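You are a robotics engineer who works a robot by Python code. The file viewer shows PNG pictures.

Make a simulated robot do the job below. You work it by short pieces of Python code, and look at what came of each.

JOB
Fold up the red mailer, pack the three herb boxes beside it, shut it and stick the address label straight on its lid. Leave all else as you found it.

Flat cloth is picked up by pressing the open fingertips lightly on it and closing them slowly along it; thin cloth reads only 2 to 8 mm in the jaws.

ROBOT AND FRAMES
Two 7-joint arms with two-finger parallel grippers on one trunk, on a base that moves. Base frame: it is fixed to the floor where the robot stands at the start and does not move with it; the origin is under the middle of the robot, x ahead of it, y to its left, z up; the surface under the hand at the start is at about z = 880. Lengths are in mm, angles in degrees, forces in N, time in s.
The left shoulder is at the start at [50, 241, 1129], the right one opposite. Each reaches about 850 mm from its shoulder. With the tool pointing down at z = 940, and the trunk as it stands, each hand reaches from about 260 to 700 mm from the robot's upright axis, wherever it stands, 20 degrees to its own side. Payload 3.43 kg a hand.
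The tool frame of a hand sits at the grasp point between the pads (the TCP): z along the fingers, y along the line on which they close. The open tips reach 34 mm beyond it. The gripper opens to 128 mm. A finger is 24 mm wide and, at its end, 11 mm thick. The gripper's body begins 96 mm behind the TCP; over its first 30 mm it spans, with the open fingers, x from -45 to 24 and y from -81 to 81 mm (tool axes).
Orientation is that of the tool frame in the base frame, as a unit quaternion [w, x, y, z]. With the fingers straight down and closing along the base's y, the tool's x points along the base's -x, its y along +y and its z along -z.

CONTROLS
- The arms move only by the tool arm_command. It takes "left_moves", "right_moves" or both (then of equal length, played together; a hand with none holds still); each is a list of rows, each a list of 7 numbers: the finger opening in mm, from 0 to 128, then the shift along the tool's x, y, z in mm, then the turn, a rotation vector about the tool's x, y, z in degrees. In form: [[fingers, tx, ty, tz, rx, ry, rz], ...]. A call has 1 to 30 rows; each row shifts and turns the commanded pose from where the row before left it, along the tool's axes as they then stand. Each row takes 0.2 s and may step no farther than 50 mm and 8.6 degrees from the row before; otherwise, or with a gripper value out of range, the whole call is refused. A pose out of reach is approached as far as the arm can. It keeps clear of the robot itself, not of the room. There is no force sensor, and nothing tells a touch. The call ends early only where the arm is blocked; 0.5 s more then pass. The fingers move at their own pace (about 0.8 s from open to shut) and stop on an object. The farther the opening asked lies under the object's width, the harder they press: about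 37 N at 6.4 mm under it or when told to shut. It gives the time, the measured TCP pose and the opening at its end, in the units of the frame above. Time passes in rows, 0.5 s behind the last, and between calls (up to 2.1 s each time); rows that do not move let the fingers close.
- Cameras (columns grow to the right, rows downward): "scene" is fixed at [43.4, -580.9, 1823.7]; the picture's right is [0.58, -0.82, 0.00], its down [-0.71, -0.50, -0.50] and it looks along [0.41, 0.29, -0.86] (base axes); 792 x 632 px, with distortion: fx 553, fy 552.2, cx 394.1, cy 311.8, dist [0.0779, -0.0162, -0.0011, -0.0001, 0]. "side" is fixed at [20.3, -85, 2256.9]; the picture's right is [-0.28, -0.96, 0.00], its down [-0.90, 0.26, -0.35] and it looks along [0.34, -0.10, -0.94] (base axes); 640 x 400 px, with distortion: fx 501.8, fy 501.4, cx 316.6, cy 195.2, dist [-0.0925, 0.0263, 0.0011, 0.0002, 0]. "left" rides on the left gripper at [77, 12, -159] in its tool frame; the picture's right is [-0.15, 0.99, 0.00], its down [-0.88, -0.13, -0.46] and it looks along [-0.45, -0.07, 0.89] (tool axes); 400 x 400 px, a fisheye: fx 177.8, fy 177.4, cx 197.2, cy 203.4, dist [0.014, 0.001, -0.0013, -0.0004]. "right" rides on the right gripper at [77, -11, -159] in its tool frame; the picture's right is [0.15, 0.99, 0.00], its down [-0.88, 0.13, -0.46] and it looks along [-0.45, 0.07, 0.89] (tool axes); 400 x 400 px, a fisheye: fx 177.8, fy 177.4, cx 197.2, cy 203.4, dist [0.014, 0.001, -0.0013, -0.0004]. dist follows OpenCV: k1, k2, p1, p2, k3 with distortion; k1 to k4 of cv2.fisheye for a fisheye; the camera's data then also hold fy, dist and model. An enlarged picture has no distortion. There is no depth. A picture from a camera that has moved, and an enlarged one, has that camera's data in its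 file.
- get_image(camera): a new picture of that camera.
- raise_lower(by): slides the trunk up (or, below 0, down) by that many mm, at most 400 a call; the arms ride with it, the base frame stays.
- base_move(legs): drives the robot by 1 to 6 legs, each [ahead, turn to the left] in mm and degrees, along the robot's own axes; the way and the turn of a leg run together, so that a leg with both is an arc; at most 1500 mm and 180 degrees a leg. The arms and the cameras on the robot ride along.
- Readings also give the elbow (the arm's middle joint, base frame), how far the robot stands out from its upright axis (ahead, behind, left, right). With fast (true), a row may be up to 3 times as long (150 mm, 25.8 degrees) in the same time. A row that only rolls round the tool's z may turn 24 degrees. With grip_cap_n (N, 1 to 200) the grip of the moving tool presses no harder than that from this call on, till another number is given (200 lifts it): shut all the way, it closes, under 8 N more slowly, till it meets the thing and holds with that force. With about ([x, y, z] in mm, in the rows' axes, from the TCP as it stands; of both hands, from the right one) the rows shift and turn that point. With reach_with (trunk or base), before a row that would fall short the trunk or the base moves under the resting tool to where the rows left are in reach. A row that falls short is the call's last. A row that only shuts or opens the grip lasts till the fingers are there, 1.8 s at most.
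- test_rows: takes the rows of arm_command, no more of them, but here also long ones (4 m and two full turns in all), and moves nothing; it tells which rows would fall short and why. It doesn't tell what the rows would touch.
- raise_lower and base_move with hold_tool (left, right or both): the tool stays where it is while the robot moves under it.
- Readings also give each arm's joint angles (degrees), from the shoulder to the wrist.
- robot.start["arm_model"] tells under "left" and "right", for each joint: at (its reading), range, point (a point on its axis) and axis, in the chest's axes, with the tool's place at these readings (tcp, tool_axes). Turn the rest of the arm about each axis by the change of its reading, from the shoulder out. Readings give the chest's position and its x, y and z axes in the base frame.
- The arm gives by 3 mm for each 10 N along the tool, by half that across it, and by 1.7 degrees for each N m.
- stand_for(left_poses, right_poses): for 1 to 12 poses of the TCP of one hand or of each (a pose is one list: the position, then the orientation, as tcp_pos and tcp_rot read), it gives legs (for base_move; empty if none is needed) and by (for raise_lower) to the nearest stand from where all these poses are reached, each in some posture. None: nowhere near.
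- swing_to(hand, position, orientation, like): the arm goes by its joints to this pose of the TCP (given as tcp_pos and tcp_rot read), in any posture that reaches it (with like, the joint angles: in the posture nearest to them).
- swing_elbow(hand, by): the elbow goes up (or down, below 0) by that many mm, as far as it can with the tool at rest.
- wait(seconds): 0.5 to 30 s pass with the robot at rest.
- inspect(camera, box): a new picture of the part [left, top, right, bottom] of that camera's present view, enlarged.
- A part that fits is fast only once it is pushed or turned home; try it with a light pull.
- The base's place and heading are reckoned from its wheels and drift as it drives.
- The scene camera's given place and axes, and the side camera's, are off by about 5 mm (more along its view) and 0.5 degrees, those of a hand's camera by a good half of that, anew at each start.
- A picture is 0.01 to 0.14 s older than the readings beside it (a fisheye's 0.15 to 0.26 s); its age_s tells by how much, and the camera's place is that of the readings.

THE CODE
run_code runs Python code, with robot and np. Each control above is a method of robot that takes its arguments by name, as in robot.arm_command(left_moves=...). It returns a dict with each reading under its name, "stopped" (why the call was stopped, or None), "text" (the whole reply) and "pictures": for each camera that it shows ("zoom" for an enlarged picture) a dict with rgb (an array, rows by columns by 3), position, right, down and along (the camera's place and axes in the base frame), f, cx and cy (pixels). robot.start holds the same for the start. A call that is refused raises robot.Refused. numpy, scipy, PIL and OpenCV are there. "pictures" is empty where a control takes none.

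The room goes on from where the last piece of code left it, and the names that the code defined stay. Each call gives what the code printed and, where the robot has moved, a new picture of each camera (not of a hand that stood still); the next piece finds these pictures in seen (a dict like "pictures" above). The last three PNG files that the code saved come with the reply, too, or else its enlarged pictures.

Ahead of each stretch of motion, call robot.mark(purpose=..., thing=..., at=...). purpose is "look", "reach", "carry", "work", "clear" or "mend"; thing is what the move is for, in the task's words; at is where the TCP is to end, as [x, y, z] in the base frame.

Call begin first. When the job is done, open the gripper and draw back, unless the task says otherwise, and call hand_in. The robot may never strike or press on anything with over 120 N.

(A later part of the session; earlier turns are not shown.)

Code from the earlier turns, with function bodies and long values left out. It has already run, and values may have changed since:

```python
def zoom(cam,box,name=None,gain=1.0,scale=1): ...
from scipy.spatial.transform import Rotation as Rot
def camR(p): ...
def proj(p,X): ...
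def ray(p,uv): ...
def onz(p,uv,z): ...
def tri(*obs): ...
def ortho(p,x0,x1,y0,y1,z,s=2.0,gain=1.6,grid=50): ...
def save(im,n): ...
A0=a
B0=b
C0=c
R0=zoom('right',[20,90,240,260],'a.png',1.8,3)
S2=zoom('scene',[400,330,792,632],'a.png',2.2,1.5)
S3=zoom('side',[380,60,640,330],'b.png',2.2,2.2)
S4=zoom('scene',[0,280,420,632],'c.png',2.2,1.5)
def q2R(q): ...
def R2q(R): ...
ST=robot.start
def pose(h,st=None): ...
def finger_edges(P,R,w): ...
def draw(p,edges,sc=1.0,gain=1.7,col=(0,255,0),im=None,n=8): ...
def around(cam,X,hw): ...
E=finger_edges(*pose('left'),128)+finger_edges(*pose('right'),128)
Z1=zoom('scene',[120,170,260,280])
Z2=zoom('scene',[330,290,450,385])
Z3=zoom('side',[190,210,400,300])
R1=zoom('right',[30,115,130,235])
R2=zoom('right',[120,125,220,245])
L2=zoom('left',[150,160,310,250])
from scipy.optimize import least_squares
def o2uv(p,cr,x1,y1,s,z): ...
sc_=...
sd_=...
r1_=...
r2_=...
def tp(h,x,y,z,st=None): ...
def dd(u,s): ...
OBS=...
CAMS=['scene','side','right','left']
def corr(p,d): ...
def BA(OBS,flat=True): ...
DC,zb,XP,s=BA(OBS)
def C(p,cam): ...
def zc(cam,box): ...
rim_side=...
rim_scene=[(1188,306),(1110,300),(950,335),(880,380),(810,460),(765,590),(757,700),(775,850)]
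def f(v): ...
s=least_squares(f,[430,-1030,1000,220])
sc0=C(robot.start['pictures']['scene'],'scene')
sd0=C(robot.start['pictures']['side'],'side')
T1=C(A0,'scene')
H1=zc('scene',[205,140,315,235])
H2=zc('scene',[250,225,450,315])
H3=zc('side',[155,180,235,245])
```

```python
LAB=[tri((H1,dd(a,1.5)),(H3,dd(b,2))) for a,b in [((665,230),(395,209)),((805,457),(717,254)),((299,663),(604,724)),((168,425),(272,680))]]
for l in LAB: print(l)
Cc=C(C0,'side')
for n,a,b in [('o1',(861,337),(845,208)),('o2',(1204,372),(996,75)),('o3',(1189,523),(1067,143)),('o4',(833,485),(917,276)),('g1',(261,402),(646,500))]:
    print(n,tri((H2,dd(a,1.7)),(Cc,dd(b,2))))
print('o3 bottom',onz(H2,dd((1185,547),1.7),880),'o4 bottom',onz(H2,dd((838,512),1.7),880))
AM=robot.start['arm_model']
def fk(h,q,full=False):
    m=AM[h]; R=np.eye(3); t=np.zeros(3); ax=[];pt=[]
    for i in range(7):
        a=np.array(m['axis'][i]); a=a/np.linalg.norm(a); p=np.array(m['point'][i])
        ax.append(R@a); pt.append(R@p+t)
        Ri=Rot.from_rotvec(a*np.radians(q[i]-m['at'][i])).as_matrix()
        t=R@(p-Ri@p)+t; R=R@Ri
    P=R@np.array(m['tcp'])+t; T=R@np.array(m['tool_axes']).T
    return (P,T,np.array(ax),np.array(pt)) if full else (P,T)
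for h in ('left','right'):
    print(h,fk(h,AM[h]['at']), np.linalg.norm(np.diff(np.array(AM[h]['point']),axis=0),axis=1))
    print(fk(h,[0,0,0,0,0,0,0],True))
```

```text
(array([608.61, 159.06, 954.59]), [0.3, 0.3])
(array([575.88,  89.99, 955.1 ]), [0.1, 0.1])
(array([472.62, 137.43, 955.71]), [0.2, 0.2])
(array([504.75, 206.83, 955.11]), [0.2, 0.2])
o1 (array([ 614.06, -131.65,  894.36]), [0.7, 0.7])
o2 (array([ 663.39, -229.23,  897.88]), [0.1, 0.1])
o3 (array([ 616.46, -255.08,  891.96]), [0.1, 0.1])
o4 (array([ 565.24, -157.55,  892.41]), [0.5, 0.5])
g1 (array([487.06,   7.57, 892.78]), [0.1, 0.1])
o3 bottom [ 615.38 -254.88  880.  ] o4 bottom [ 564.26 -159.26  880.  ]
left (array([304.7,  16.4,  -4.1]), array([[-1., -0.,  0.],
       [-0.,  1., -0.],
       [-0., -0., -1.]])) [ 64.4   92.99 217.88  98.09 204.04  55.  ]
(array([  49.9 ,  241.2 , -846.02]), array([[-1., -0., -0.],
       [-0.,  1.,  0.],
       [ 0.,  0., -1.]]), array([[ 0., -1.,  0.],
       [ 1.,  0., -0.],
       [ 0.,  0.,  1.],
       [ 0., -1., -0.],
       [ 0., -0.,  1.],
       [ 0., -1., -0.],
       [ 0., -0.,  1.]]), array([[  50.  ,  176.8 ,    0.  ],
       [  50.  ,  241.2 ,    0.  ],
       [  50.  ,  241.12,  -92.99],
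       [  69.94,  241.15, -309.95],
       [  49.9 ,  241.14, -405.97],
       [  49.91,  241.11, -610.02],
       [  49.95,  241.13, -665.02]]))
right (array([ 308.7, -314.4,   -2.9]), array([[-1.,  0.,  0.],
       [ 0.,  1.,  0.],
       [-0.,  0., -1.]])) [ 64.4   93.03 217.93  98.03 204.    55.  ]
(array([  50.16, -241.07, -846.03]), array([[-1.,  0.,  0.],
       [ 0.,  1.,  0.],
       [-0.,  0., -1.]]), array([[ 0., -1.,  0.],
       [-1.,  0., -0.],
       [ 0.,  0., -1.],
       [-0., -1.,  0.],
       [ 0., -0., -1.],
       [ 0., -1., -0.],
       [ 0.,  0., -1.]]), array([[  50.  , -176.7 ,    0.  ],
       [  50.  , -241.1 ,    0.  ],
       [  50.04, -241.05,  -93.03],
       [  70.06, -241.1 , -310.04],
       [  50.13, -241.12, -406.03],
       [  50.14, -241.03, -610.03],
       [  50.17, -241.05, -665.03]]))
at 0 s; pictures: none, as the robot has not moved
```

```python
def Rz(a): return Rot.from_euler('z',a,degrees=True).as_matrix()
def Ry(a): return Rot.from_euler('y',a,degrees=True).as_matrix()
def Rx(a): return Rot.from_euler('x',a,degrees=True).as_matrix()
def unit(v): v=np.array(v,float); return v/np.linalg.norm(v)
def ori(d,cam):
    "d: tip->wrist direction, cam: rough direction of tool +x (camera side)"
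    z=-unit(d); x=np.array(cam,float); x=unit(x-z*(x@z)); return np.stack([x,np.cross(z,x),z],1)
def lean(t,az): # tilt t from vertical toward azimuth az (deg, 0=+u, 90=+v)
    t,az=np.radians([t,az]); return np.array([np.sin(t)*np.cos(az),np.sin(t)*np.sin(az),np.cos(t)])
def rod(a,th):
    K=np.array([[0,-a[2],a[1]],[a[2],0,-a[0]],[-a[1],a[0],0]]); return np.eye(3)+np.sin(th)*K+(1-np.cos(th))*K@K
ARM={}
for h in ('left','right'):
    P,T,ax,pt=fk(h,[0]*7,True); ARM[h]=(P,T,ax,pt,np.array(AM[h]['range'],float))
def fk2(h,q):
    P0,T0,a0,p0,_=ARM[h]; R=np.eye(3); t=np.zeros(3); ax=np.zeros((7,3));pt=np.zeros((7,3))
    for i in range(7):
        ax[i]=R@a0[i]; pt[i]=R@p0[i]+t; Ri=rod(a0[i],np.radians(q[i])); t=R@(p0[i]-Ri@p0[i])+t; R=R@Ri
    return R@P0+t,R@T0,ax,pt
def ik(h,P,T,q0,it=40,ns=0.3):
    q=np.array(q0,float); rg=ARM[h][4]; mid=rg.mean(1); hw=(rg[:,1]-rg[:,0])/2
    for k in range(it):
        p,t,ax,pt=fk2(h,q)
        e=np.r_[(P-p)/300,Rot.from_matrix(T@t.T).as_rotvec()]
        J=np.vstack([np.cross(ax,p-pt).T/300,ax.T])
        Jp=J.T@np.linalg.inv(J@J.T+1e-4*np.eye(6))
        g=-((q-mid)/hw)**5*(ns if k<it-6 else 0)
        dq=Jp@e+(np.eye(7)-Jp@J)@g
        dq*=min(1,0.3/max(np.abs(dq).max(),1e-9))
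        q=np.clip(q+np.degrees(dq),rg[:,0],rg[:,1])
    p,t,ax,pt=fk2(h,q)
    err=np.linalg.norm(P-p)+3*np.degrees(np.linalg.norm(Rot.from_matrix(T@t.T).as_rotvec()))
    return q,err,np.min(np.minimum(q-rg[:,0],rg[:,1]-q)),pt
def tipP(tip,T): return np.array(tip,float)-34*T[:,2]
KL=[('junction',(155,115,5),ori(lean(52,65),(0,0,1))),('wall120',(45,95,52),ori(lean(45,70),(0,0,1))),
('earB',(40,95,25),ori(lean(40,80),(-1,0,0))),('earF0',(-105,150,25),ori(lean(35,110),(-1,0,0))),('side0',(-55,265,-15),ori(lean(40,180),(-1,0,0))),
('roll',(0,110,10),ori(lean(0,0),(-1,0,0))),('pin',(10,60,2),ori(lean(30,100),(-1,0,0))),('flap0',(80,145,165),ori(lean(0,0),(0,1,0))),('flap1',(45,90,165),ori(lean(0,0),(-.9,-.4,0)))]
KR=[('pinch45',(-93,-45,18),ori(lean(45,180),(0,-1,0))),('pinch125',(-60,-45,20),ori(lean(35,0),(0,-1,0))),('pin45',(5,-20,2),ori(lean(45,200),(0,0,1))),
('earB0',(100,-150,20),ori(lean(35,-90),(-1,0,0))),('earF0',(-105,-150,25),ori(lean(35,-110),(-1,0,0))),('side0',(-55,-265,-15),ori(lean(40,180),(-1,0,0))),('roll',(0,-110,10),ori(lean(0,0),(-1,0,0))),
('flap0',(80,-145,165),ori(lean(0,0),(0,-1,0))),('flap1',(45,-90,165),ori(lean(0,0),(-.9,.4,0)))]
def evalstand(x,y,hd,zc_=1129,bx=(325,-420,880),byaw=-9.8):
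    Rb=Rz(byaw); Rc=Rz(hd)
    print('stand',x,y,hd,zc_)
    for h,K in (('left',KL),('right',KR)):
        q=np.array(AM[h]['at']); out=[]
        for n,tip,T in K:
            P=Rc.T@(np.array(bx)+Rb@tipP(tip,T)-[x,y,zc_]); Tt=Rc.T@Rb@T
            q,e,m,pt=ik(h,P,Tt,q); out.append(f"{n}:{'X%.0f'%e if e>2 else '%.0f'%m}(w{pt[5][0]:.0f},{pt[5][1]:.0f};ez{pt[3][2]+zc_:.0f})")
        print('  ',h,' '.join(out))
for a in [(0,0,-35),(0,0,-50),(-120,-340,-10),(-180,-330,-10),(-100,-200,-25)]: evalstand(*a)
```

```text
stand 0 0 -35 1129
   left junction:49(w598,225;ez1059) wall120:52(w490,138;ez1092) earB:45(w457,113;ez1087) earF0:10(w238,42;ez1173) side0:14(w188,-15;ez1257) roll:23(w460,-58;ez1186) pin:39(w413,11;ez1134) flap0:X47(w518,8;ez1224) flap1:14(w510,-57;ez1259)
   right pinch45:0(w269,-319;ez1297) pinch125:X316(w532,-504;ez1242) pin45:X297(w393,-311;ez1280) earB0:X391(w521,-575;ez1216) earF0:X631(w523,-571;ez1219) side0:X726(w523,-571;ez1218) roll:X590(w522,-574;ez1216) flap0:X365(w520,-577;ez1216) flap1:X415(w520,-576;ez1216)
stand 0 0 -50 1129
   left junction:56(w519,372;ez1064) wall120:35(w438,260;ez1091) earB:29(w413,227;ez1085) earF0:X16(w227,100;ez1178) side0:6(w185,34;ez1268) roll:32(w460,63;ez1191) pin:30(w396,118;ez1127) flap0:X10(w498,141;ez1234) flap1:19(w507,77;ez1277)
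   right pinch45:4(w343,-239;ez1301) pinch125:X461(w556,-483;ez1235) pin45:X390(w523,-244;ez1229) earB0:X572(w522,-574;ez1216) earF0:X632(w523,-571;ez1218) side0:X745(w523,-571;ez1219) roll:X713(w522,-573;ez1217) flap0:X470(w555,-509;ez1266) flap1:X419(w546,-462;ez1297)
stand -120 -340 -10 1129
   left junction:X49(w652,304;ez1091) wall120:33(w562,273;ez1110) earB:29(w521,265;ez1065) earF0:4(w293,293;ez1103) side0:X98(w260,288;ez1096) roll:30(w452,108;ez1181) pin:36(w438,191;ez1099) flap0:X146(w532,144;ez1205) flap1:19(w497,89;ez1275)
   right pinch45:X269(w240,-118;ez1232) pinch125:X335(w518,-200;ez1237) pin45:X326(w294,-203;ez1306) earB0:X24(w553,-306;ez1220) earF0:5(w295,-298;ez1227) side0:X99(w262,-291;ez1219) roll:X52(w462,-154;ez1237) flap0:X255(w529,-234;ez1239) flap1:X124(w507,-205;ez1274)
stand -180 -330 -10 1129
   left junction:X114(w654,297;ez1101) wall120:25(w622,274;ez1118) earB:20(w582,265;ez1073) earF0:17(w354,294;ez1091) side0:3(w284,263;ez1089) roll:28(w513,109;ez1175) pin:44(w499,192;ez1095) flap0:X193(w592,144;ez1220) flap1:16(w558,89;ez1258)
   right pinch45:X184(w263,-115;ez1232) pinch125:X419(w554,-270;ez1238) pin45:X107(w355,-129;ez1229) earB0:X126(w596,-346;ez1227) earF0:18(w356,-297;ez1237) side0:3(w285,-267;ez1239) roll:X107(w520,-195;ez1231) flap0:X400(w572,-338;ez1238) flap1:X196(w556,-268;ez1255)
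stand -100 -200 -25 1129
   left junction:25(w634,342;ez1080) wall120:46(w513,274;ez1099) earB:45(w476,255;ez1071) earF0:X58(w277,233;ez1095) side0:X124(w255,178;ez1157) roll:31(w449,86;ez1188) pin:32(w415,163;ez1109) flap0:X92(w517,141;ez1206) flap1:20(w498,79;ez1277)
   right pinch45:X83(w251,-143;ez1248) pinch125:X435(w540,-247;ez1239) pin45:X8(w333,-152;ez1242) earB0:X244(w597,-379;ez1231) earF0:5(w403,-346;ez1208) side0:15(w327,-335;ez1225) roll:X81(w513,-189;ez1231) flap0:X465(w571,-349;ez1239) flap1:X174(w547,-252;ez1257)
at 0 s; pictures: none, as the robot has not moved
```

```python
T0_=np.diag([-1.,1,-1]); RG=ARM['left'][4]
def allik(h,P,T,n=120):
    s=1 if h=='left' else -1; S=np.array([50,s*241.15,0]); W=P-236*T[:,2]; d=W-S; L=np.linalg.norm(d)
    a=np.array([20,0,-310.]); b=np.array([-20,0,-300.]); q4s=np.linspace(2,144,600); c,sn=np.cos(np.radians(q4s)),np.sin(np.radians(q4s))
    Ls=np.hypot(20+c*b[0]-sn*b[2],-310+sn*b[0]+c*b[2]); i0=np.argmax(Ls)
    if L>Ls[i0] or L<Ls[-1]: return np.zeros((0,7)),np.zeros((0,3))
    q4=np.interp(-L,-Ls[i0:],q4s[i0:]); R4=Ry(-q4); w=a+R4@b
    R0_=Rot.align_vectors([d/L],[unit(w)])[0]
    Rs=Rot.from_rotvec(np.outer(np.linspace(0,2*np.pi,n,endpoint=False),d/L))*R0_
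    e=Rs.as_euler('YXZ',degrees=True); Rw=(Rs*Rot.from_matrix(R4)).inv()*Rot.from_matrix(T@T0_); f=Rw.as_euler('ZYZ',degrees=True)
    wrap=lambda x:(x+180)%360-180; Q=[];E=[]
    for e_ in (e,np.c_[e[:,0]+180,180-e[:,1],e[:,2]+180]):
        for f_ in (f,np.c_[f[:,0]+180,-f[:,1],f[:,2]+180]):
            Q.append(wrap(np.c_[-e_[:,0],s*e_[:,1],s*e_[:,2],np.full(n,q4),s*f_[:,0],-f_[:,1],s*f_[:,2]])); E.append(S+Rs.apply(a))
    return np.vstack(Q),np.vstack(E)
def margin(Q): return np.minimum(Q-RG[:,0],RG[:,1]-Q).min(-1)
import warnings; warnings.filterwarnings('ignore')
def evalstand(x,y,hd,zc_=1129,bx=(325,-420,880),byaw=-9.8,K=None):
    Rb=Rz(byaw); Rc=Rz(hd)
    print('stand',x,y,hd,zc_)
    for h,K_ in (K or (('left',KL),('right',KR))):
        out=[]
        for n,tip,T in K_:
            P=Rc.T@(np.array(bx)+Rb@tipP(tip,T)-[x,y,zc_]); Tt=Rc.T@Rb@T
            Q,E=allik(h,P,Tt)
            if len(Q)==0: out.append(n+':FAR'); continue
            m=margin(Q); m[(Q[:,5]<0)]-=0; i=np.argmax(m); out.append(f"{n}:{m[i]:.0f}{'' if Q[i,5]>0 else '*'}")
        print('  ',h,' '.join(out))
for h in ('left','right'):
    Q,E=allik(h,np.array(AM[h]['tcp']),np.array(AM[h]['tool_axes']).T); i=np.argmin(np.abs(Q-AM[h]['at']).sum(1)); print(Q[i],AM[h]['at'])
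for a in [(0,0,-35),(0,0,-50),(-120,-340,-10),(-180,-330,-10),(-100,-200,-25),(-120,-340,-10,1229),(0,0,-45,1229)]: evalstand(*a)
```

```text
[116.54  14.99 -72.8  102.99 -58.41 105.52 -83.53] [115.77, 14.75, -71.96, 102.98, -58.92, 106.21, -83.09]
[  -2.97  122.72   34.24  116.36  -47.03   98.33 -139.17] [-3.16, 122.6, 34.5, 116.35, -47.11, 98.45, -139.06]
stand 0 0 -35 1129
   left junction:50 wall120:52 earB:45* earF0:10* side0:14 roll:24* pin:39* flap0:23* flap1:14
   right pinch45:2* pinch125:9* pin45:26 earB0:FAR earF0:32* side0:50* roll:33* flap0:FAR flap1:21*
stand 0 0 -50 1129
   left junction:60 wall120:35 earB:29* earF0:FAR side0:6 roll:38* pin:30* flap0:27* flap1:28
   right pinch45:14* pinch125:FAR pin45:40 earB0:FAR earF0:28* side0:66* roll:32* flap0:FAR flap1:FAR
stand -120 -340 -10 1129
   left junction:FAR wall120:40 earB:43* earF0:4* side0:FAR roll:36* pin:36* flap0:25* flap1:28
   right pinch45:1* pinch125:21 pin45:11* earB0:43* earF0:5* side0:FAR roll:36* flap0:25* flap1:28*
stand -180 -330 -10 1129
   left junction:FAR wall120:31 earB:38* earF0:17* side0:3* roll:36 pin:52* flap0:21 flap1:24
   right pinch45:8* pinch125:10 pin45:22* earB0:37* earF0:18* side0:3* roll:36* flap0:21 flap1:24*
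stand -100 -200 -25 1129
   left junction:30 wall120:51 earB:45* earF0:FAR side0:FAR roll:37 pin:32* flap0:26* flap1:27*
   right pinch45:FAR pinch125:12* pin45:16* earB0:20* earF0:31* side0:15* roll:35* flap0:20* flap1:25
stand -120 -340 -10 1229
   left junction:FAR wall120:44 earB:49* earF0:9* side0:2* roll:40* pin:40* flap0:32* flap1:34*
   right pinch45:8* pinch125:25 pin45:19* earB0:49* earF0:9* side0:2* roll:40* flap0:32* flap1:34*
stand 0 0 -45 1229
   left junction:61 wall120:44 earB:39* earF0:7* side0:16 roll:37* pin:39* flap0:34* flap1:32*
   right pinch45:17* pinch125:FAR pin45:42 earB0:FAR earF0:35* side0:67* roll:39* flap0:FAR flap1:27*
at 0 s; pictures: none, as the robot has not moved
```

```python
pr=robot.start['pictures']['right']; pl=robot.start['pictures']['left']
im=ortho(pr,-1000,600,-1400,600,0,0.5,gain=1.8,grid=200)
im2=ortho(sc0,-1000,600,-1400,600,0,0.5,gain=2.2,grid=200)
save(np.vstack([im,im2]),'a.png')
S5=zc('scene',[0,60,200,340]); S6=zc('side',[150,250,400,400])
save(draw(S5,[],1.3),'b.png'); save(draw(S6,[],1.6),'c.png')
```

```text
at 0 s; pictures: a.png, b.png, c.png
```

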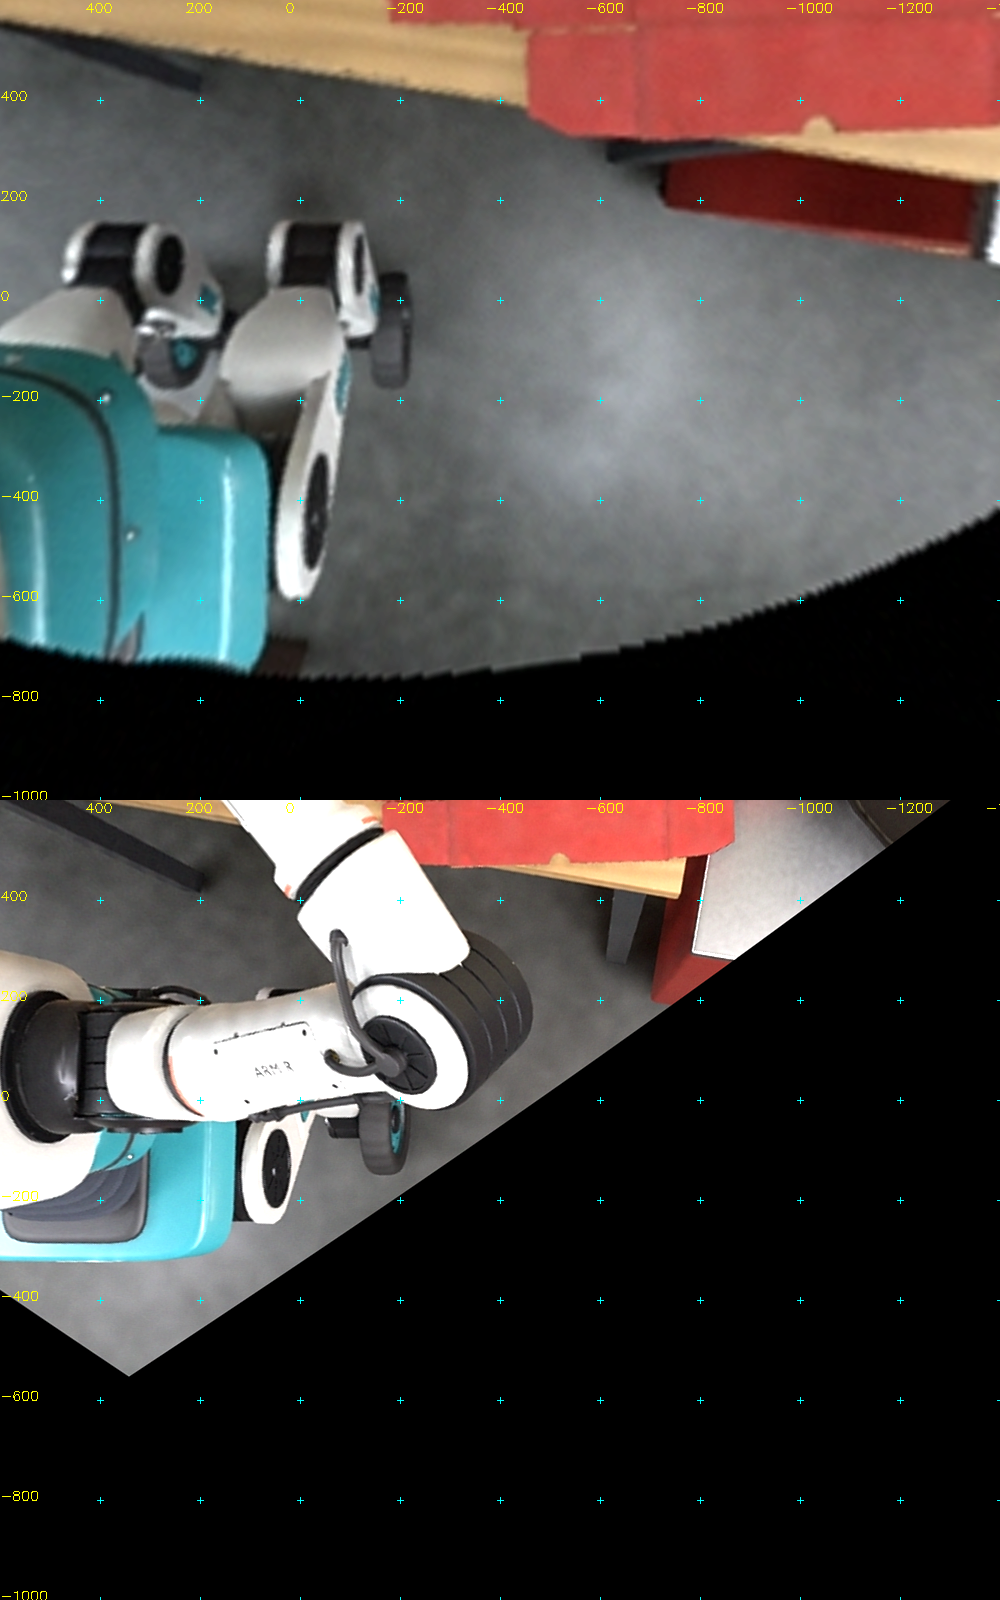

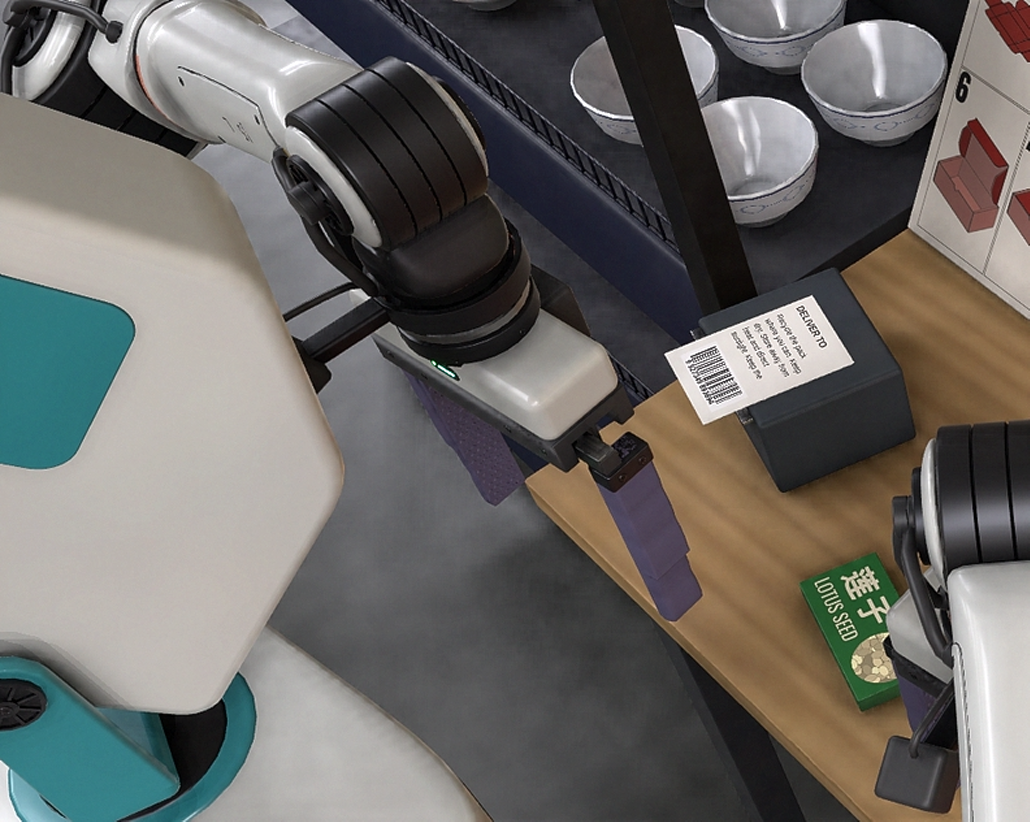

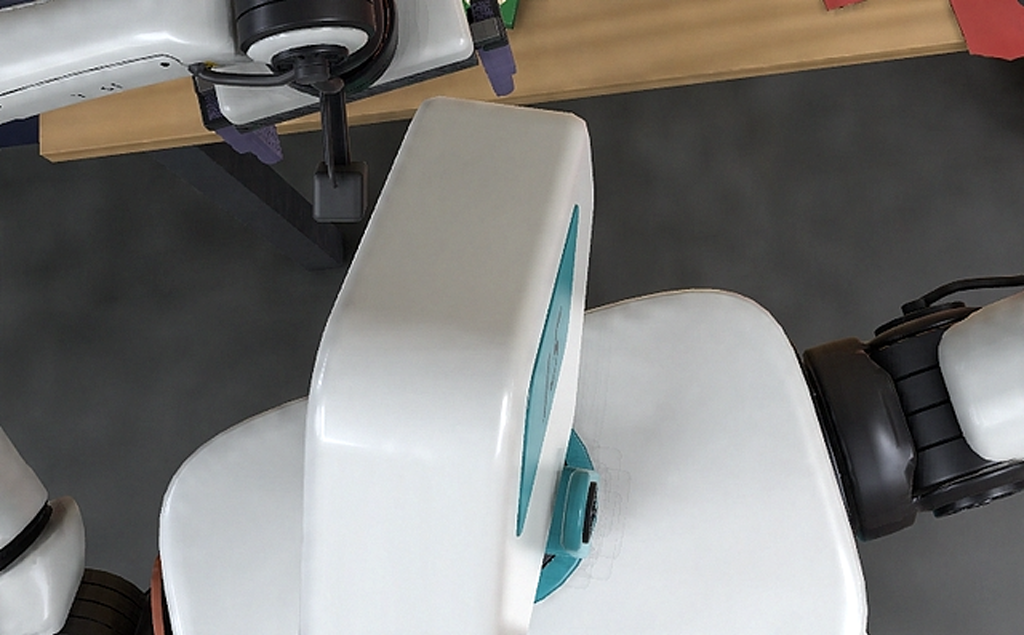

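```python
ZT=880.0; TH=1.6
BOX=dict(c=np.array([412.04,-545.08,ZT+TH]),R=Rz(1.85))
def toB(X,B=None): B=B or BOX; return (np.asarray(X)-B['c'])@B['R']
def frB(X,B=None): B=B or BOX; return np.asarray(X,float)@B['R'].T+B['c']
for k,v in XP.items():
    if k[0]!='g': print(k,toB(v),end='; ')
# panels: name -> (parent, hinge point(u,v), hinge axis (positive = valley fold), outline in flat (u,v))
def mir(o): return [(u,-v) for u,v in o]
PAN={'base':(None,None,None,[(-74.5,-115.5),(74.5,-115.5),(74.5,115.5),(-74.5,115.5)]),
'F':('base',(-74.5,0),(0,1),[(-74.5,113.4),(-146.8,113.4),(-146.8,10),(-138,4),(-138,-4),(-146.8,-10),(-146.8,-113.4),(-74.5,-113.4)]),
'B':('base',(74.5,0),(0,-1),[(74.5,113.4),(147,113.4),(147,-113.4),(74.5,-113.4)]),
'lid':('B',(147,0),(0,-1),[(147,105.5),(292.3,105.5),(292.3,-105.5),(147,-105.5)]),
'tuck':('lid',(292.3,0),(0,-1),[(292.3,99),(340,99),(351,94),(357,82),(357,-82),(351,-94),(340,-99),(292.3,-99)])}
for s,n in ((1,'L'),(-1,'R')):
    m=(lambda o:o) if s>0 else mir
    PAN['eF'+n]=('F',(0,s*113.4),(s,0),m([(-77,113.4),(-77,179),(-80,182.3),(-129,182.3),(-141,158),(-144.5,113.4)]))
    PAN['eB'+n]=('B',(0,s*113.4),(s,0),m([(77,113.4),(77,179),(80,182.3),(129,182.3),(141,158),(144.5,113.4)]))
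    PAN['o'+n]=('base',(0,s*115.5),(s,0),m([(-75.3,115.5),(75.3,115.5),(75.3,189.5),(-75.3,189.5)]))
    PAN['s'+n]=('o'+n,(0,s*189.5),(s,0),m([(-71,189.5),(71,189.5),(71,196),(-71,196)]))
    PAN['i'+n]=('s'+n,(0,s*196),(s,0),m([(-71,196),(71,196),(68,266.4),(53,266.4),(51,268.6),(27,268.6),(25,266.4),(-25,266.4),(-27,268.6),(-51,268.6),(-53,266.4),(-68,266.4)]))
    PAN['d'+n]=('lid',(0,s*105.5),(s,0),m([(149,105.5),(151,116),(157,129),(168,142),(186,157),(210,169),(262.5,169),(285,105.5)]))
def panT(ang,B=None):
    B=B or BOX; T={}
    for n,(par,hp,ax,o) in PAN.items():
        if par is None: T[n]=(B['R'],B['c']); continue
        R,t=T[par]; Ri=rod(np.array([ax[0],ax[1],0.]),np.radians(ang.get(n,0))); p=np.array([hp[0],hp[1],-TH/2])
        T[n]=(R@Ri,R@(p-Ri@p)+t)
    return T
def ppt(ang,n,uv,w=0,B=None):
    R,t=panT(ang,B)[n]; return R@np.array([uv[0],uv[1],w])+t
def box_edges(ang,B=None,only=None):
    T=panT(ang,B); E=[]
    for n,(par,hp,ax,o) in PAN.items():
        if only and n not in only: continue
        X=np.c_[np.array(o),np.zeros(len(o))]@T[n][0].T+T[n][1]
        E+=[(X[i],X[(i+1)%len(X)]) for i in range(len(X))]
    return E
save(draw(C(A0,'scene'),box_edges({}),2.0),'a.png')
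```

```text
dL [262.83 168.9   -0.3 ]; dR [ 262.82 -169.01   -0.01]; eLB [129.08 182.45   0.16]; eRB [ 128.79 -182.29    0.71]; eRF [-129.56 -182.04    0.21]; fL [-146.96  113.03   -1.33]; fR [-147.06 -113.93   -1.24]; iLf [ 68.1  266.66   0.81]; iLn [-67.99 267.22  -0.53]; iRf [  67.77 -266.31    0.69]; iRn [ -68.4  -266.8    -0.14]; lL [292.61 105.39  -0.3 ]; lR [ 292.3  -105.63   -0.39]; oLf [ 75.38 189.73  -0.29]; oLn [-75.19 189.74  -0.1 ]; oRf [  74.95 -189.32   -0.  ]; oRn [ -75.81 -189.13   -0.33]; sLBf [ 54.57 109.41   0.01]; sLBn [ 23.97 109.6    0.  ]; sLFf [-23.52 109.31  -0.02]; sLFn [-54.46 109.61   0.  ]; sRBf [  54.58 -109.55   -0.06]; sRBn [  23.54 -109.38    0.02]; sRFf [ -24.   -109.57   -0.02]; sRFn [ -54.68 -109.38   -0.05];
at 0 s; pictures: a.png
```

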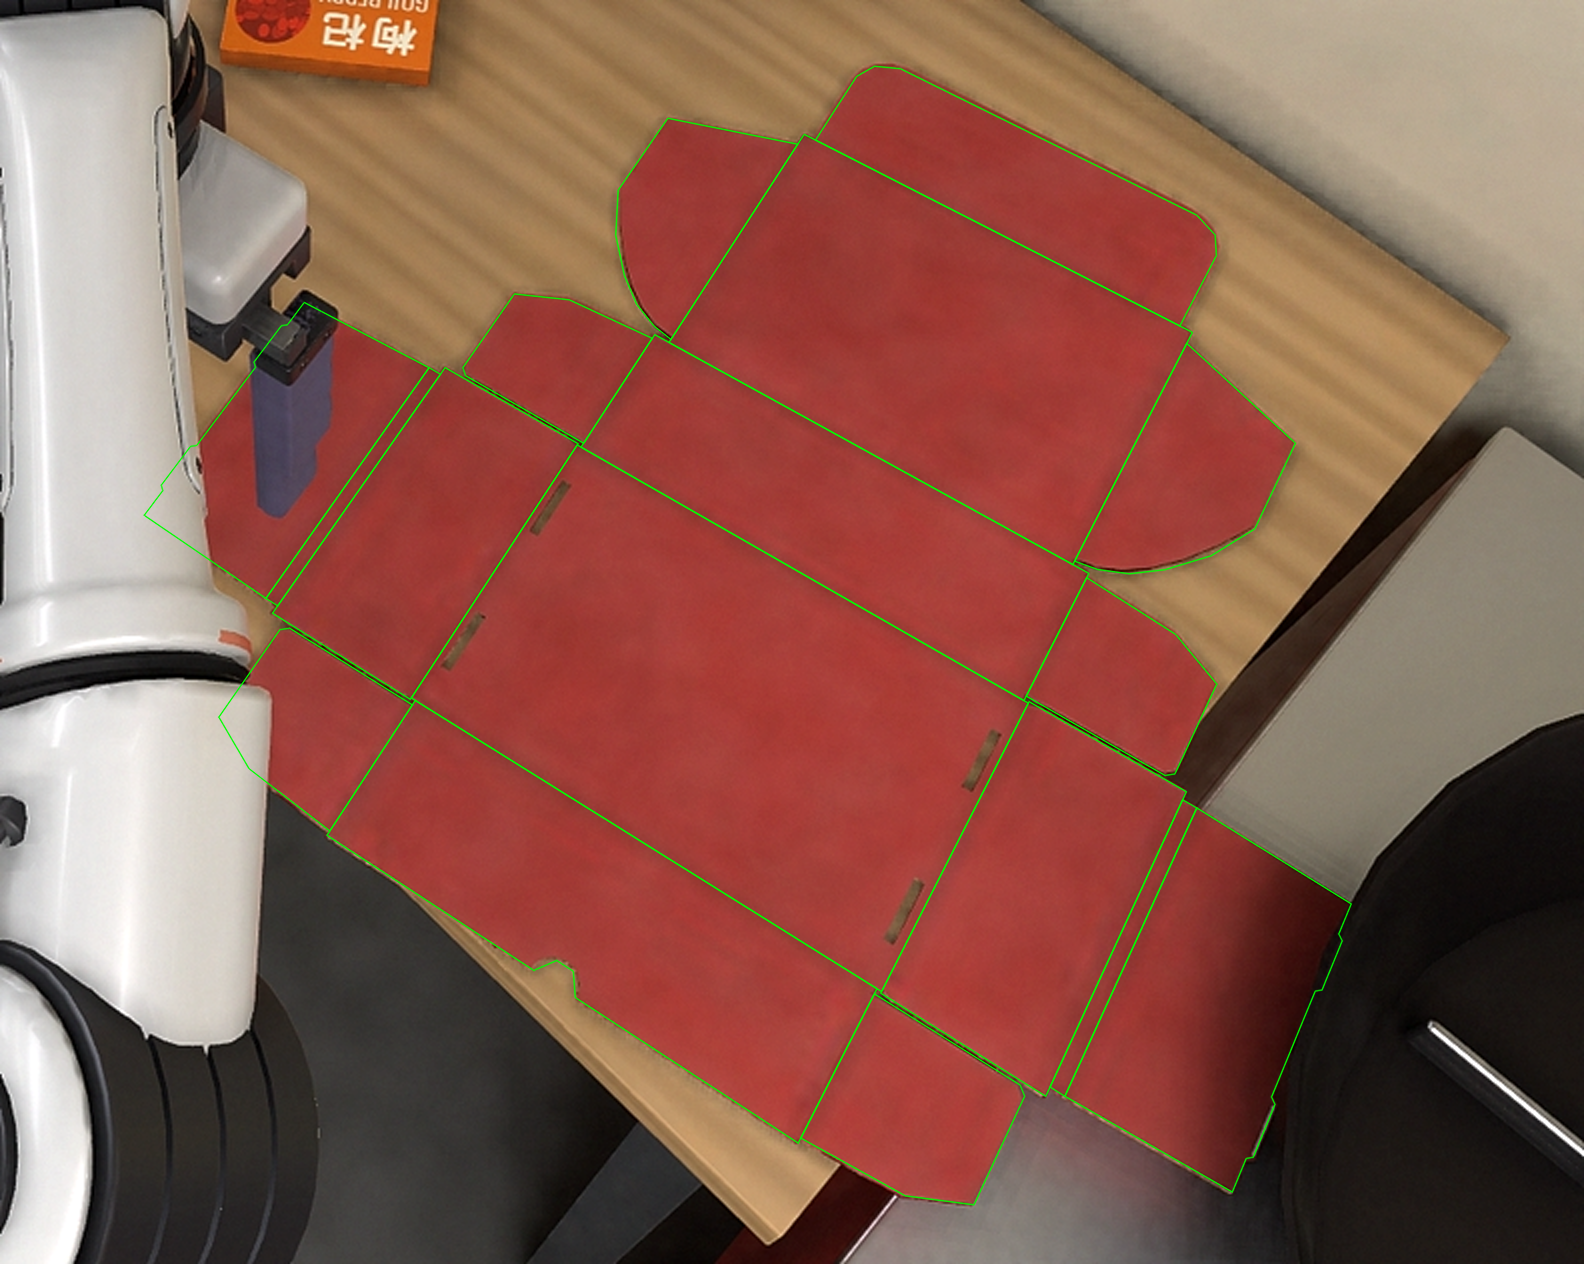

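```python
from scipy.spatial.transform import Slerp
def rv(A,B): return Rot.from_matrix(A.T@B).as_rotvec(degrees=True)
def seg(a,b,v=35,w=8.0,n=None):
    "a,b: (tip,T,open); returns poses after a up to b; tip = point 34 beyond the TCP"
    r=rv(a[1],b[1]); ang=np.linalg.norm(r)
    if n is None: n=max(1,int(np.ceil(max(np.linalg.norm(np.array(b[0])-a[0])/v,np.linalg.norm(tipP(b[0],b[1])-tipP(a[0],a[1]))/max(v*1.3,8),ang/w)-1e-6)))
    return [(np.array(a[0])+(np.array(b[0])-a[0])*t,a[1]@Rot.from_rotvec(r*t,degrees=True).as_matrix(),a[2]+(b[2]-a[2])*t) for t in np.arange(1,n+1)/n]
def chain(ps,v=35,w=8.0):
    out=[]
    for a,b in zip(ps[:-1],ps[1:]): out+=seg(a,b,v,w)
    return out
def dp(h,poses,stand,q0=None,step=14):
    x,y,hd,zc_=stand; Rc=Rz(hd); best=None; Qp=None; out=[]
    for i,(tip,T,o) in enumerate(poses):
        Q,E=allik(h,Rc.T@(tipP(tip,T)-[x,y,zc_]),Rc.T@T,72)
        if len(Q)==0: out.append(-99); continue
        m=margin(Q)
        m=np.where((E[:,2]+zc_<ZT+110)|(np.abs(E[:,1])<230),-50,m)
        if Qp is None:
            val=m if q0 is None else np.where(np.abs(Q-q0).max(1)<25,m,-60)
        else:
            Dm=np.abs(Q[:,None]-Qp[None]).max(2); val=np.minimum(m,np.where(Dm<step*2,best[None],-60).max(1))
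        out.append(val.max()); 
        if val.max()<0: val=m
        best=np.minimum(val+2,60) if val.max()>0 else val; Qp=Q
    return np.array(out)
WB=dict(c=np.array([318,-420,ZT]),R=Rz(-9.8))
def W(tip,t,az,cam=(-1,0,0),o=0,B=None):
    B=B or WB; return (frB(tip,B),B['R']@ori(lean(t,az),cam),o)
seqR=[('drag0',(frB((30,0,0)),BOX['R']@ori((0,0,1),(-1,0,0)),128)),('drag1',W((30,0,0),0,0)),('pinch',W((-90,-60,20),35,180,(0,-1,0))),('over',W((-65,-60,22),30,0,(0,-1,0))),('up',W((-75,-60,22),0,0,(0,-1,0))),
('pin',W((15,-20,2),35,195)),('lift',W((0,-60,120),20,220)),('eB0',W((100,-160,20),45,-90)),('eB1',W((40,-95,25),40,-125)),('out',W((-40,-210,25),35,-110)),('eF0',W((-105,-150,25),30,-110)),('eF1',W((-40,-95,25),30,-90)),
('s0',W((-55,-265,-15),30,180)),('s1',W((-30,-165,115),15,180)),('s2',W((0,-110,10),0,0)),('pinR',W((10,-60,2),25,-110))]
seqL=[('wait',W((100,230,100),30,100)),('junc',W((160,120,10),50,90,(0,0,1))),('w120',W((45,95,52),48,70,(0,0,1))),('eB0',W((100,160,20),45,90,(-1,0,1))),('eB1',W((40,95,25),40,125)),('out',W((-40,210,25),35,110)),('eF0',W((-105,150,25),30,110)),('eF1',W((-40,95,25),30,90)),
('s0',W((-55,265,-15),30,180)),('s1',W((-30,165,115),15,180)),('s2',W((0,110,10),0,0)),('pinL',W((10,60,2),25,110))]
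def tryseq(stand):
    print('stand',stand)
    for h,sq in (('left',seqL),('right',seqR)):
        ps=[sq[0][1]]; idx=[0]
        for a,b in zip(sq[:-1],sq[1:]): ps+=seg(a[1],b[1],30,8); idx.append(len(ps)-1)
        o=dp(h,ps,stand)
        print('  ',h,' '.join(f"{sq[k][0]}:{o[(idx[k-1]+1 if k else 0):idx[k]+1].min():.0f}" for k in range(len(sq))))
for st in [(-185,-330,-15,1129),(-185,-330,-15,1200),(-160,-330,-15,1220),(-200,-300,-18,1180)]: tryseq(st)
```

```text
stand (-185, -330, -15, 1129)
   left wait:35 junc:15 w120:17 eB0:27 eB1:33 out:30 eF0:13 eF1:15 s0:5 s1:7 s2:19 pinL:29
   right drag0:-99 drag1:-99 pinch:-50 over:-50 up:-50 pin:30 lift:38 eB0:31 eB1:33 out:40 eF0:23 eF1:25 s0:14 s1:16 s2:28 pinR:37
stand (-185, -330, -15, 1200)
   left wait:41 junc:-99 w120:15 eB0:25 eB1:36 out:32 eF0:15 eF1:17 s0:9 s1:10 s2:22 pinL:32
   right drag0:-99 drag1:-99 pinch:-50 over:-50 up:-50 pin:33 lift:39 eB0:24 eB1:-60 out:41 eF0:24 eF1:26 s0:18 s1:19 s2:31 pinR:40
stand (-160, -330, -15, 1220)
   left wait:45 junc:26 w120:28 eB0:38 eB1:31 out:27 eF0:11 eF1:13 s0:6 s1:6 s2:17 pinL:27
   right drag0:-99 drag1:-50 pinch:-50 over:16 up:19 pin:27 lift:34 eB0:38 eB1:40 out:37 eF0:20 eF1:22 s0:14 s1:15 s2:26 pinR:36
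stand (-200, -300, -18, 1180)
   left wait:40 junc:-99 w120:12 eB0:22 eB1:34 out:31 eF0:15 eF1:17 s0:9 s1:10 s2:22 pinL:32
   right drag0:-99 drag1:-99 pinch:-50 over:-50 up:-50 pin:33 lift:43 eB0:-99 eB1:31 out:39 eF0:31 eF1:33 s0:24 s1:25 s2:35 pinR:37
at 0 s; pictures: none, as the robot has not moved
```

```python
UP=(0,0,1)
def tryseq(stand,seqs,q0s,start=None):
    print('stand',stand)
    for h,sq in seqs.items():
        x,y,hd,zc_=stand; P,T,_,_=fk2(h,q0s[h]); T=Rz(hd)@T; P=Rz(hd)@P+[x,y,zc_]
        sq=[('now',(P+34*T[:,2],T,0))]+sq
        ps=[sq[0][1]]; idx=[0]
        for a,b in zip(sq[:-1],sq[1:]): ps+=seg(a[1],b[1],30,8); idx.append(len(ps)-1)
        o=dp(h,ps,stand,np.array(q0s[h]))
        print('  ',h,' '.join(f"{sq[k][0]}:{o[(idx[k-1]+1 if k else 0):idx[k]+1].min():.0f}" for k in range(len(sq))))
seqR=[('pinch',W((-90,-60,20),35,180,(0,1,0))),('over',W((-65,-60,22),30,0,(0,1,0))),('up',W((-75,-60,22),0,0,(0,1,0))),
('pin',W((15,-20,2),35,205)),('lift',W((0,-60,120),20,220)),('eB0',W((100,-160,20),40,-90,UP)),('eB1',W((40,-95,25),40,-120,UP)),('out',W((-40,-210,25),35,-110,UP)),('eF0',W((-105,-150,25),30,-110,UP)),('eF1',W((-40,-95,25),30,-90,UP)),
('s0',W((-55,-265,-15),30,180)),('s1',W((-30,-165,115),15,180)),('s2',W((0,-110,10),0,0)),('pinR',W((10,-60,2),25,-110))]
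seqL=[('wait',W((100,230,100),30,100,UP)),('junc',W((160,120,10),50,90,UP)),('w120',W((45,95,52),48,70,UP)),('eB0',W((100,160,20),40,90,UP)),('eB1',W((40,95,25),40,120,UP)),('out',W((-40,210,25),35,110,UP)),('eF0',W((-105,150,25),30,110,UP)),('eF1',W((-40,95,25),30,90,UP)),
('s0',W((-55,265,-15),30,180)),('s1',W((-30,165,115),15,180)),('s2',W((0,110,10),0,0)),('pinL',W((10,60,2),25,110))]
q0s={h:AM[h]['at'] for h in AM}
for st in [(-185,-330,-15,1129),(-165,-330,-15,1129),(-160,-330,-15,1200),(-170,-300,-18,1160),(-175,-370,-12,1160)]: tryseq(st,{'left':seqL,'right':seqR},q0s)
def cur(h):
    P,T=pose(h); return (P+34*T[:,2],T,ST[h+'_gripper_width'])
def mkrows(a,ps):
    rows=[]; P,T=tipP(a[0],a[1]),a[1]
    for tip,T2,o in ps:
        P2=tipP(tip,T2); rows.append([float(np.clip(o,0,128))]+[float(x) for x in np.r_[T.T@(P2-P),rv(T,T2)]]); P,T=P2,T2
    return rows
a=cur('right'); b=(frB((30,0,5)),BOX['R']@ori(UP,(-1,0,0)),128)
r=robot.test_rows(right_moves=mkrows(a,chain([a,b,W((30,0,5),0,0,o=128)])))
print(r)
```

```text
stand (-185, -330, -15, 1129)
   left now:26 wait:28 junc:15 w120:17 eB0:27 eB1:35 out:30 eF0:13 eF1:15 s0:5 s1:7 s2:19 pinL:29
   right now:19 pinch:-1 over:-50 up:-50 pin:30 lift:37 eB0:35 eB1:37 out:40 eF0:23 eF1:25 s0:14 s1:16 s2:28 pinR:37
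stand (-165, -330, -15, 1129)
   left now:26 wait:28 junc:36 w120:37 eB0:39 eB1:32 out:25 eF0:9 eF1:11 s0:1 s1:3 s2:15 pinL:25
   right now:19 pinch:-7 over:10 up:12 pin:20 lift:33 eB0:40 eB1:42 out:35 eF0:18 eF1:20 s0:10 s1:12 s2:24 pinR:34
stand (-160, -330, -15, 1200)
   left now:26 wait:28 junc:31 w120:33 eB0:43 eB1:33 out:26 eF0:9 eF1:11 s0:4 s1:5 s2:16 pinL:26
   right now:19 pinch:-6 over:11 up:18 pin:26 lift:33 eB0:41 eB1:44 out:36 eF0:19 eF1:21 s0:13 s1:14 s2:26 pinR:36
stand (-170, -300, -18, 1160)
   left now:26 wait:28 junc:37 w120:39 eB0:42 eB1:32 out:24 eF0:8 eF1:10 s0:2 s1:4 s2:16 pinL:26
   right now:19 pinch:-1 over:-50 up:-50 pin:33 lift:36 eB0:26 eB1:28 out:36 eF0:25 eF1:27 s0:17 s1:18 s2:30 pinR:39
stand (-175, -370, -12, 1160)
   left now:26 wait:28 junc:-99 w120:23 eB0:33 eB1:37 out:32 eF0:14 eF1:16 s0:7 s1:8 s2:20 pinL:30
   right now:19 pinch:-7 over:-50 up:-50 pin:34 lift:35 eB0:44 eB1:41 out:31 eF0:16 eF1:18 s0:9 s1:11 s2:23 pinR:33
{'stopped': None, 'text': 'right hand would fall short: row 9, 10 (row 9: joint 1, 7 at its end (1 is at the shoulder); short by 7.0 mm and 0.0 degrees; another posture of the arm reaches the last pose; with reach_with the robot looks for a place from which the rows are in reach)', 'right hand would fall short': 'row 9, 10 (row 9: joint 1, 7 at its end (1 is at the shoulder); short by 7.0 mm and 0.0 degrees; another posture of the arm reaches the last pose; with reach_with the robot looks for a place from which the rows are in reach)', 'pictures': {}}
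at 0 s; pictures: scene, side
```

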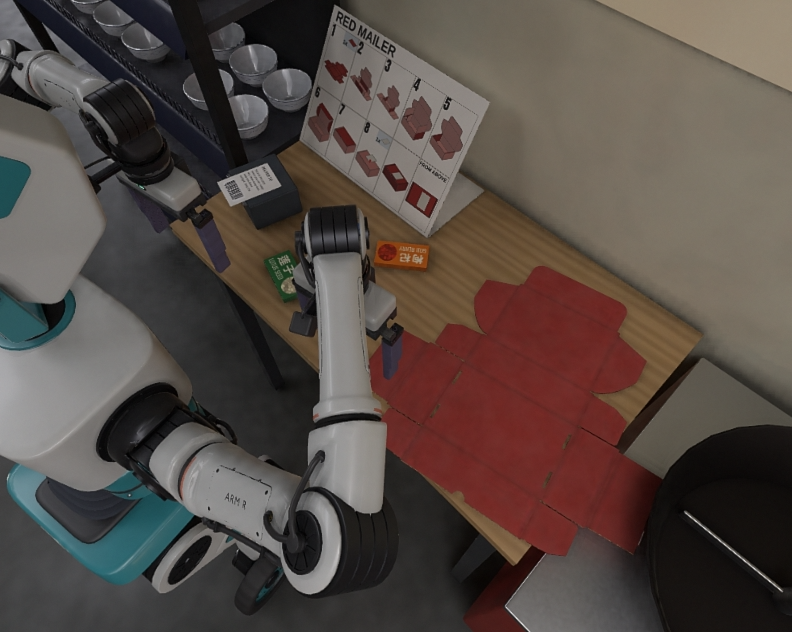

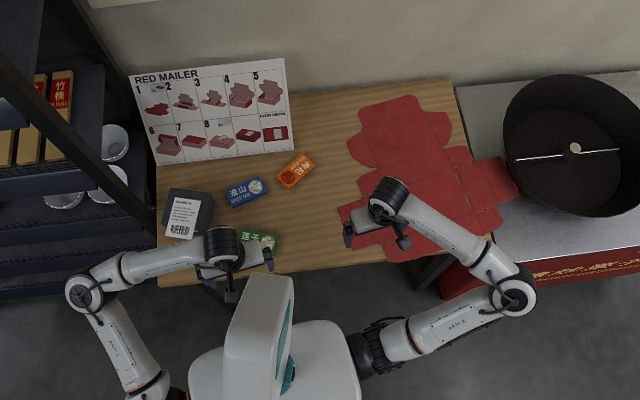

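```python
def pinchF(g,v,diag,s=18,o=0,B=None,side=1):
    "pinch on the front wall standing at angle g; tips s from the crease; diag = lean in the wall's plane toward -v"
    B=B or WB; gr=np.radians(g); e=np.array([-np.cos(gr),0,np.sin(gr)]); dg=np.radians(diag)
    d=e*np.cos(dg)+np.array([0,-1,0])*np.sin(dg)
    return (frB(np.array([-74.5,v,0.8])+s*e,B),B['R']@ori(d,(0,side,0)),o)
for st in [(-185,-330,-15,1129),(-175,-330,-15,1200),(-165,-330,-15,1229),(-185,-300,-18,1180)]:
    print(st)
    for v,dg in [(-60,0),(-90,0),(-60,20),(-80,20),(-60,35),(-85,35)]:
        ps=[pinchF(g,v,dg) for g in range(45,130,5)]
        print('  ',v,dg,np.round(dp('right',ps,st)).astype(int))
```

```text
(-185, -330, -15, 1129)
   -60 0 [ 10  12  14  16  18  20  22  24  26  28  30  32  29  25  13 -50 -50]
   -90 0 [  7   9  11  13  15  17  19  21  23  25  27  29  30  27  22  10 -50]
   -60 20 [ 3  5  7  9 11 13 15 17 19 21 23 25 27 29 31 27 21]
   -80 20 [ 1  3  5  7  9 11 13 15 17 19 21 23 25 27 29 26 20]
   -60 35 [ 5  7  9 11 13 15 17 19 21 23 25 27 29 31 33 34 30]
   -85 35 [ 5  7  9 11 13 15 17 19 21 23 25 27 29 31 33 33 28]
(-175, -330, -15, 1200)
   -60 0 [ 13  14  16  18  20  22  24  26  28  30  32  34  31  28  24 -50 -50]
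   -90 0 [  9  11  13  15  17  19  21  23  25  27  29  31  33  29  26  19 -50]
   -60 20 [ 6  8 10 12 14 16 18 20 20 22 22 24 26 28 30 30 26]
   -80 20 [ 5  7  9 11 13 15 17 19 21 23 24 26 28 30 32 30 25]
   -60 35 [10 11 13 15 17 19 21 23 25 27 29 31 33 35 37 39 34]
   -85 35 [10 11 13 15 17 19 21 23 25 27 29 31 33 35 37 37 33]
(-165, -330, -15, 1229)
   -60 0 [ 14  15  17  19  21  23  25  27  29  31  33  35  33  29  26 -50 -50]
   -90 0 [ 11  11  13  15  17  19  21  23  25  27  29  31  33  33  29  24 -50]
   -60 20 [ 8  9 11 13 15 17 19 21 22 22 23 25 27 29 31 32 26]
   -80 20 [ 7  8  9 11 13 15 17 19 21 23 25 27 29 31 33 31 26]
   -60 35 [12 13 14 16 18 20 22 24 26 28 30 32 34 36 38 40 36]
   -85 35 [12 13 14 16 18 20 22 24 26 28 30 32 34 36 38 39 34]
(-185, -300, -18, 1180)
   -60 0 [ 12  14  16  18  20  22  24  26  28  30  32  33  29  25 -50 -50 -99]
   -90 0 [  9  11  13  15  17  19  21  23  25  27  29  31  30  27  22 -50 -50]
   -60 20 [ 8 10 12 14 16 18 20 22 24 26 28 30 32 34 31 26 18]
   -80 20 [ 7  9 11 13 15 17 19 21 23 25 27 29 31 33 31 25 18]
   -60 35 [13 14 16 18 20 22 24 26 28 30 32 34 36 38 38 33 27]
   -85 35 [13 15 17 19 21 23 25 27 29 31 33 35 37 39 37 32 25]
at 0 s; pictures: none, as the robot has not moved
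```

```python
from scipy.interpolate import PchipInterpolator, CubicSpline
CMD={}
LOG=[]
def upd(r):
    global ST
    if 'left_tcp_pos' in r: ST=r
    return r
def flow(ps,v=38,w=7.5,ease=True):
    "smooth path through poses (tip,T,open)"
    P=np.array([p[0] for p in ps],float); O=np.array([p[2] for p in ps],float)
    d=[max(np.linalg.norm(P[i+1]-P[i])/v,np.linalg.norm(rv(ps[i][1],ps[i+1][1]))/w,1e-3) for i in range(len(ps)-1)]
    s=np.r_[0,np.cumsum(d)]; cs=PchipInterpolator(s,P) if len(ps)>2 else (lambda t:P[0]+(P[1]-P[0])*t/s[-1])
    sl=Slerp(s,Rot.from_matrix([p[1] for p in ps]))
    for n in range(max(1,int(np.ceil(s[-1]))),200):
        t=np.arange(1,n+1)/n
        if ease and n>2: t=0.55*t+0.45*(3*t**2-2*t**3)
        t=np.clip(t*s[-1],0,s[-1]); out=[(cs(x),sl(x).as_matrix(),float(np.interp(x,s,O))) for x in t]
        R=np.array(mkrows(ps[0],out))
        if np.linalg.norm(R[:,1:4],axis=1).max()<=min(49,v*1.3) and np.linalg.norm(R[:,4:],axis=1).max()<=8.5: return out
def start(h,held=False):
    if held and h in CMD: return CMD[h]
    a=cur(h); return (a[0],a[1],CMD[h][2] if h in CMD else a[2])
def rowsfor(left,right,held=()):
    n=max(len(left or []),len(right or [])); kw={}
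    for h,ps in (('left',left),('right',right)):
        if ps: kw[h+'_moves']=mkrows(start(h,h in held),list(ps)+[ps[-1]]*(n-len(ps)))
    return kw,n
def test(left=None,right=None,held=()):
    kw,n=rowsfor(left,right,held)
    if n>30:
        idx=np.unique(np.round(np.linspace(0,n-1,30)).astype(int))
        f=lambda ps: None if not ps else [(list(ps)+[ps[-1]]*n)[i] for i in idx]
        kw,_=rowsfor(f(left),f(right),held)
    t=robot.test_rows(**kw)['text']; print('test',n,'rows:',t); return 'fall short' not in t
def show():
    for h in ('left','right'):
        a=cur(h); s=f"{h}: tip {a[0]} open {a[2]} q {ST[h+'_joint angles']}"
        if h in CMD: s+=f" err {a[0]-CMD[h][0]} rot {rv(CMD[h][1],a[1])}"
        print(s)
    print('t',ST['time_s'],'base',ST['robot x, y, heading'],'chest',ST['chest position'])
def go(left=None,right=None,held=(),quiet=False,**extra):
    kw,n=rowsfor(left,right,held); k=int(np.ceil(n/30)); sz=int(np.ceil(n/k))
    for i in range(0,n,sz):
        r=upd(robot.arm_command(**{a:b[i:i+sz] for a,b in kw.items()},**extra)); LOG.append(r['text'])
        for h,ps in (('left',left),('right',right)):
            if ps: CMD[h]=ps[min(i+sz,len(ps))-1]
        if r['stopped']: print('STOPPED',r['stopped']); break
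    if not quiet: show()
    return r
def mark(purpose,thing,p): robot.mark(purpose=purpose,thing=thing,at=[round(float(x),1) for x in tipP(p[0],p[1])])
Td=BOX['R']@ori(UP,(0,1,0))
p1=(frB((52,-10,45)),Td,110); p2=(frB((52,-10,6)),Td,110); p3=(frB((52,-10,-2.5)),Td,110)
path=flow([start('right'),p1,p2])+seg(p2,p3,3)
pe=W((52,-10,-0.9),0,0,(0,1,0),110)
if test(right=path+seg(p3,pe,20)):
    mark('reach','red mailer',p3); r=go(right=path); print(r['text'])
```

```text
test 25 rows: every row is in reach
left: tip [ 303.77   17.2  1090.7 ] open 128.2 q [115.7, 14.8, -72.0, 103.0, -58.9, 106.2, -83.1]
right: tip [ 466.9 -551.9  883. ] open 110.4 q [-44.0, 123.2, 16.9, 70.7, -55.6, 70.6, -99.5] err [2.57 1.5  3.9 ] rot [ 0.   -0.16 -0.09]
t 3.9 base [0.0, 1.4, -0.1] chest [-0.4, 1.5, 1128.8]
time_s: 3.9
left_tcp_pos: [303.7, 17.2, 1124.7]
left_tcp_rot: [0.001, -0.001, 1.0, 0.0]
left_gripper_width: 128.2
left_joint angles: [115.7, 14.8, -72.0, 103.0, -58.9, 106.2, -83.1]
left_elbow: [324.0, 301.6, 1267.5]
right_tcp_pos: [466.9, -551.8, 917.0]
right_tcp_rot: [0.001, 0.695, 0.719, -0.001]
right_gripper_width: 110.4
right_joint angles: [-44.0, 123.2, 16.9, 70.7, -55.6, 70.6, -99.5]
right_elbow: [185.0, -495.4, 1241.3]
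right joints allow a turn about the tool's z of: [290.0, -70.0]
trunk travel left (down, up): [-300.0, 101.0]
robot x, y, heading: [0.0, 1.4, -0.1]
stands out: [539.0, 280.0, 361.0, 597.0]
chest position: [-0.4, 1.5, 1128.8]
chest axes: [[1.0, 0.0, 0.0008], [0.0, 1.0, -0.0008], [-0.0008, 0.0008, 1.0]]
at 4 s; pictures: scene, right, side
```

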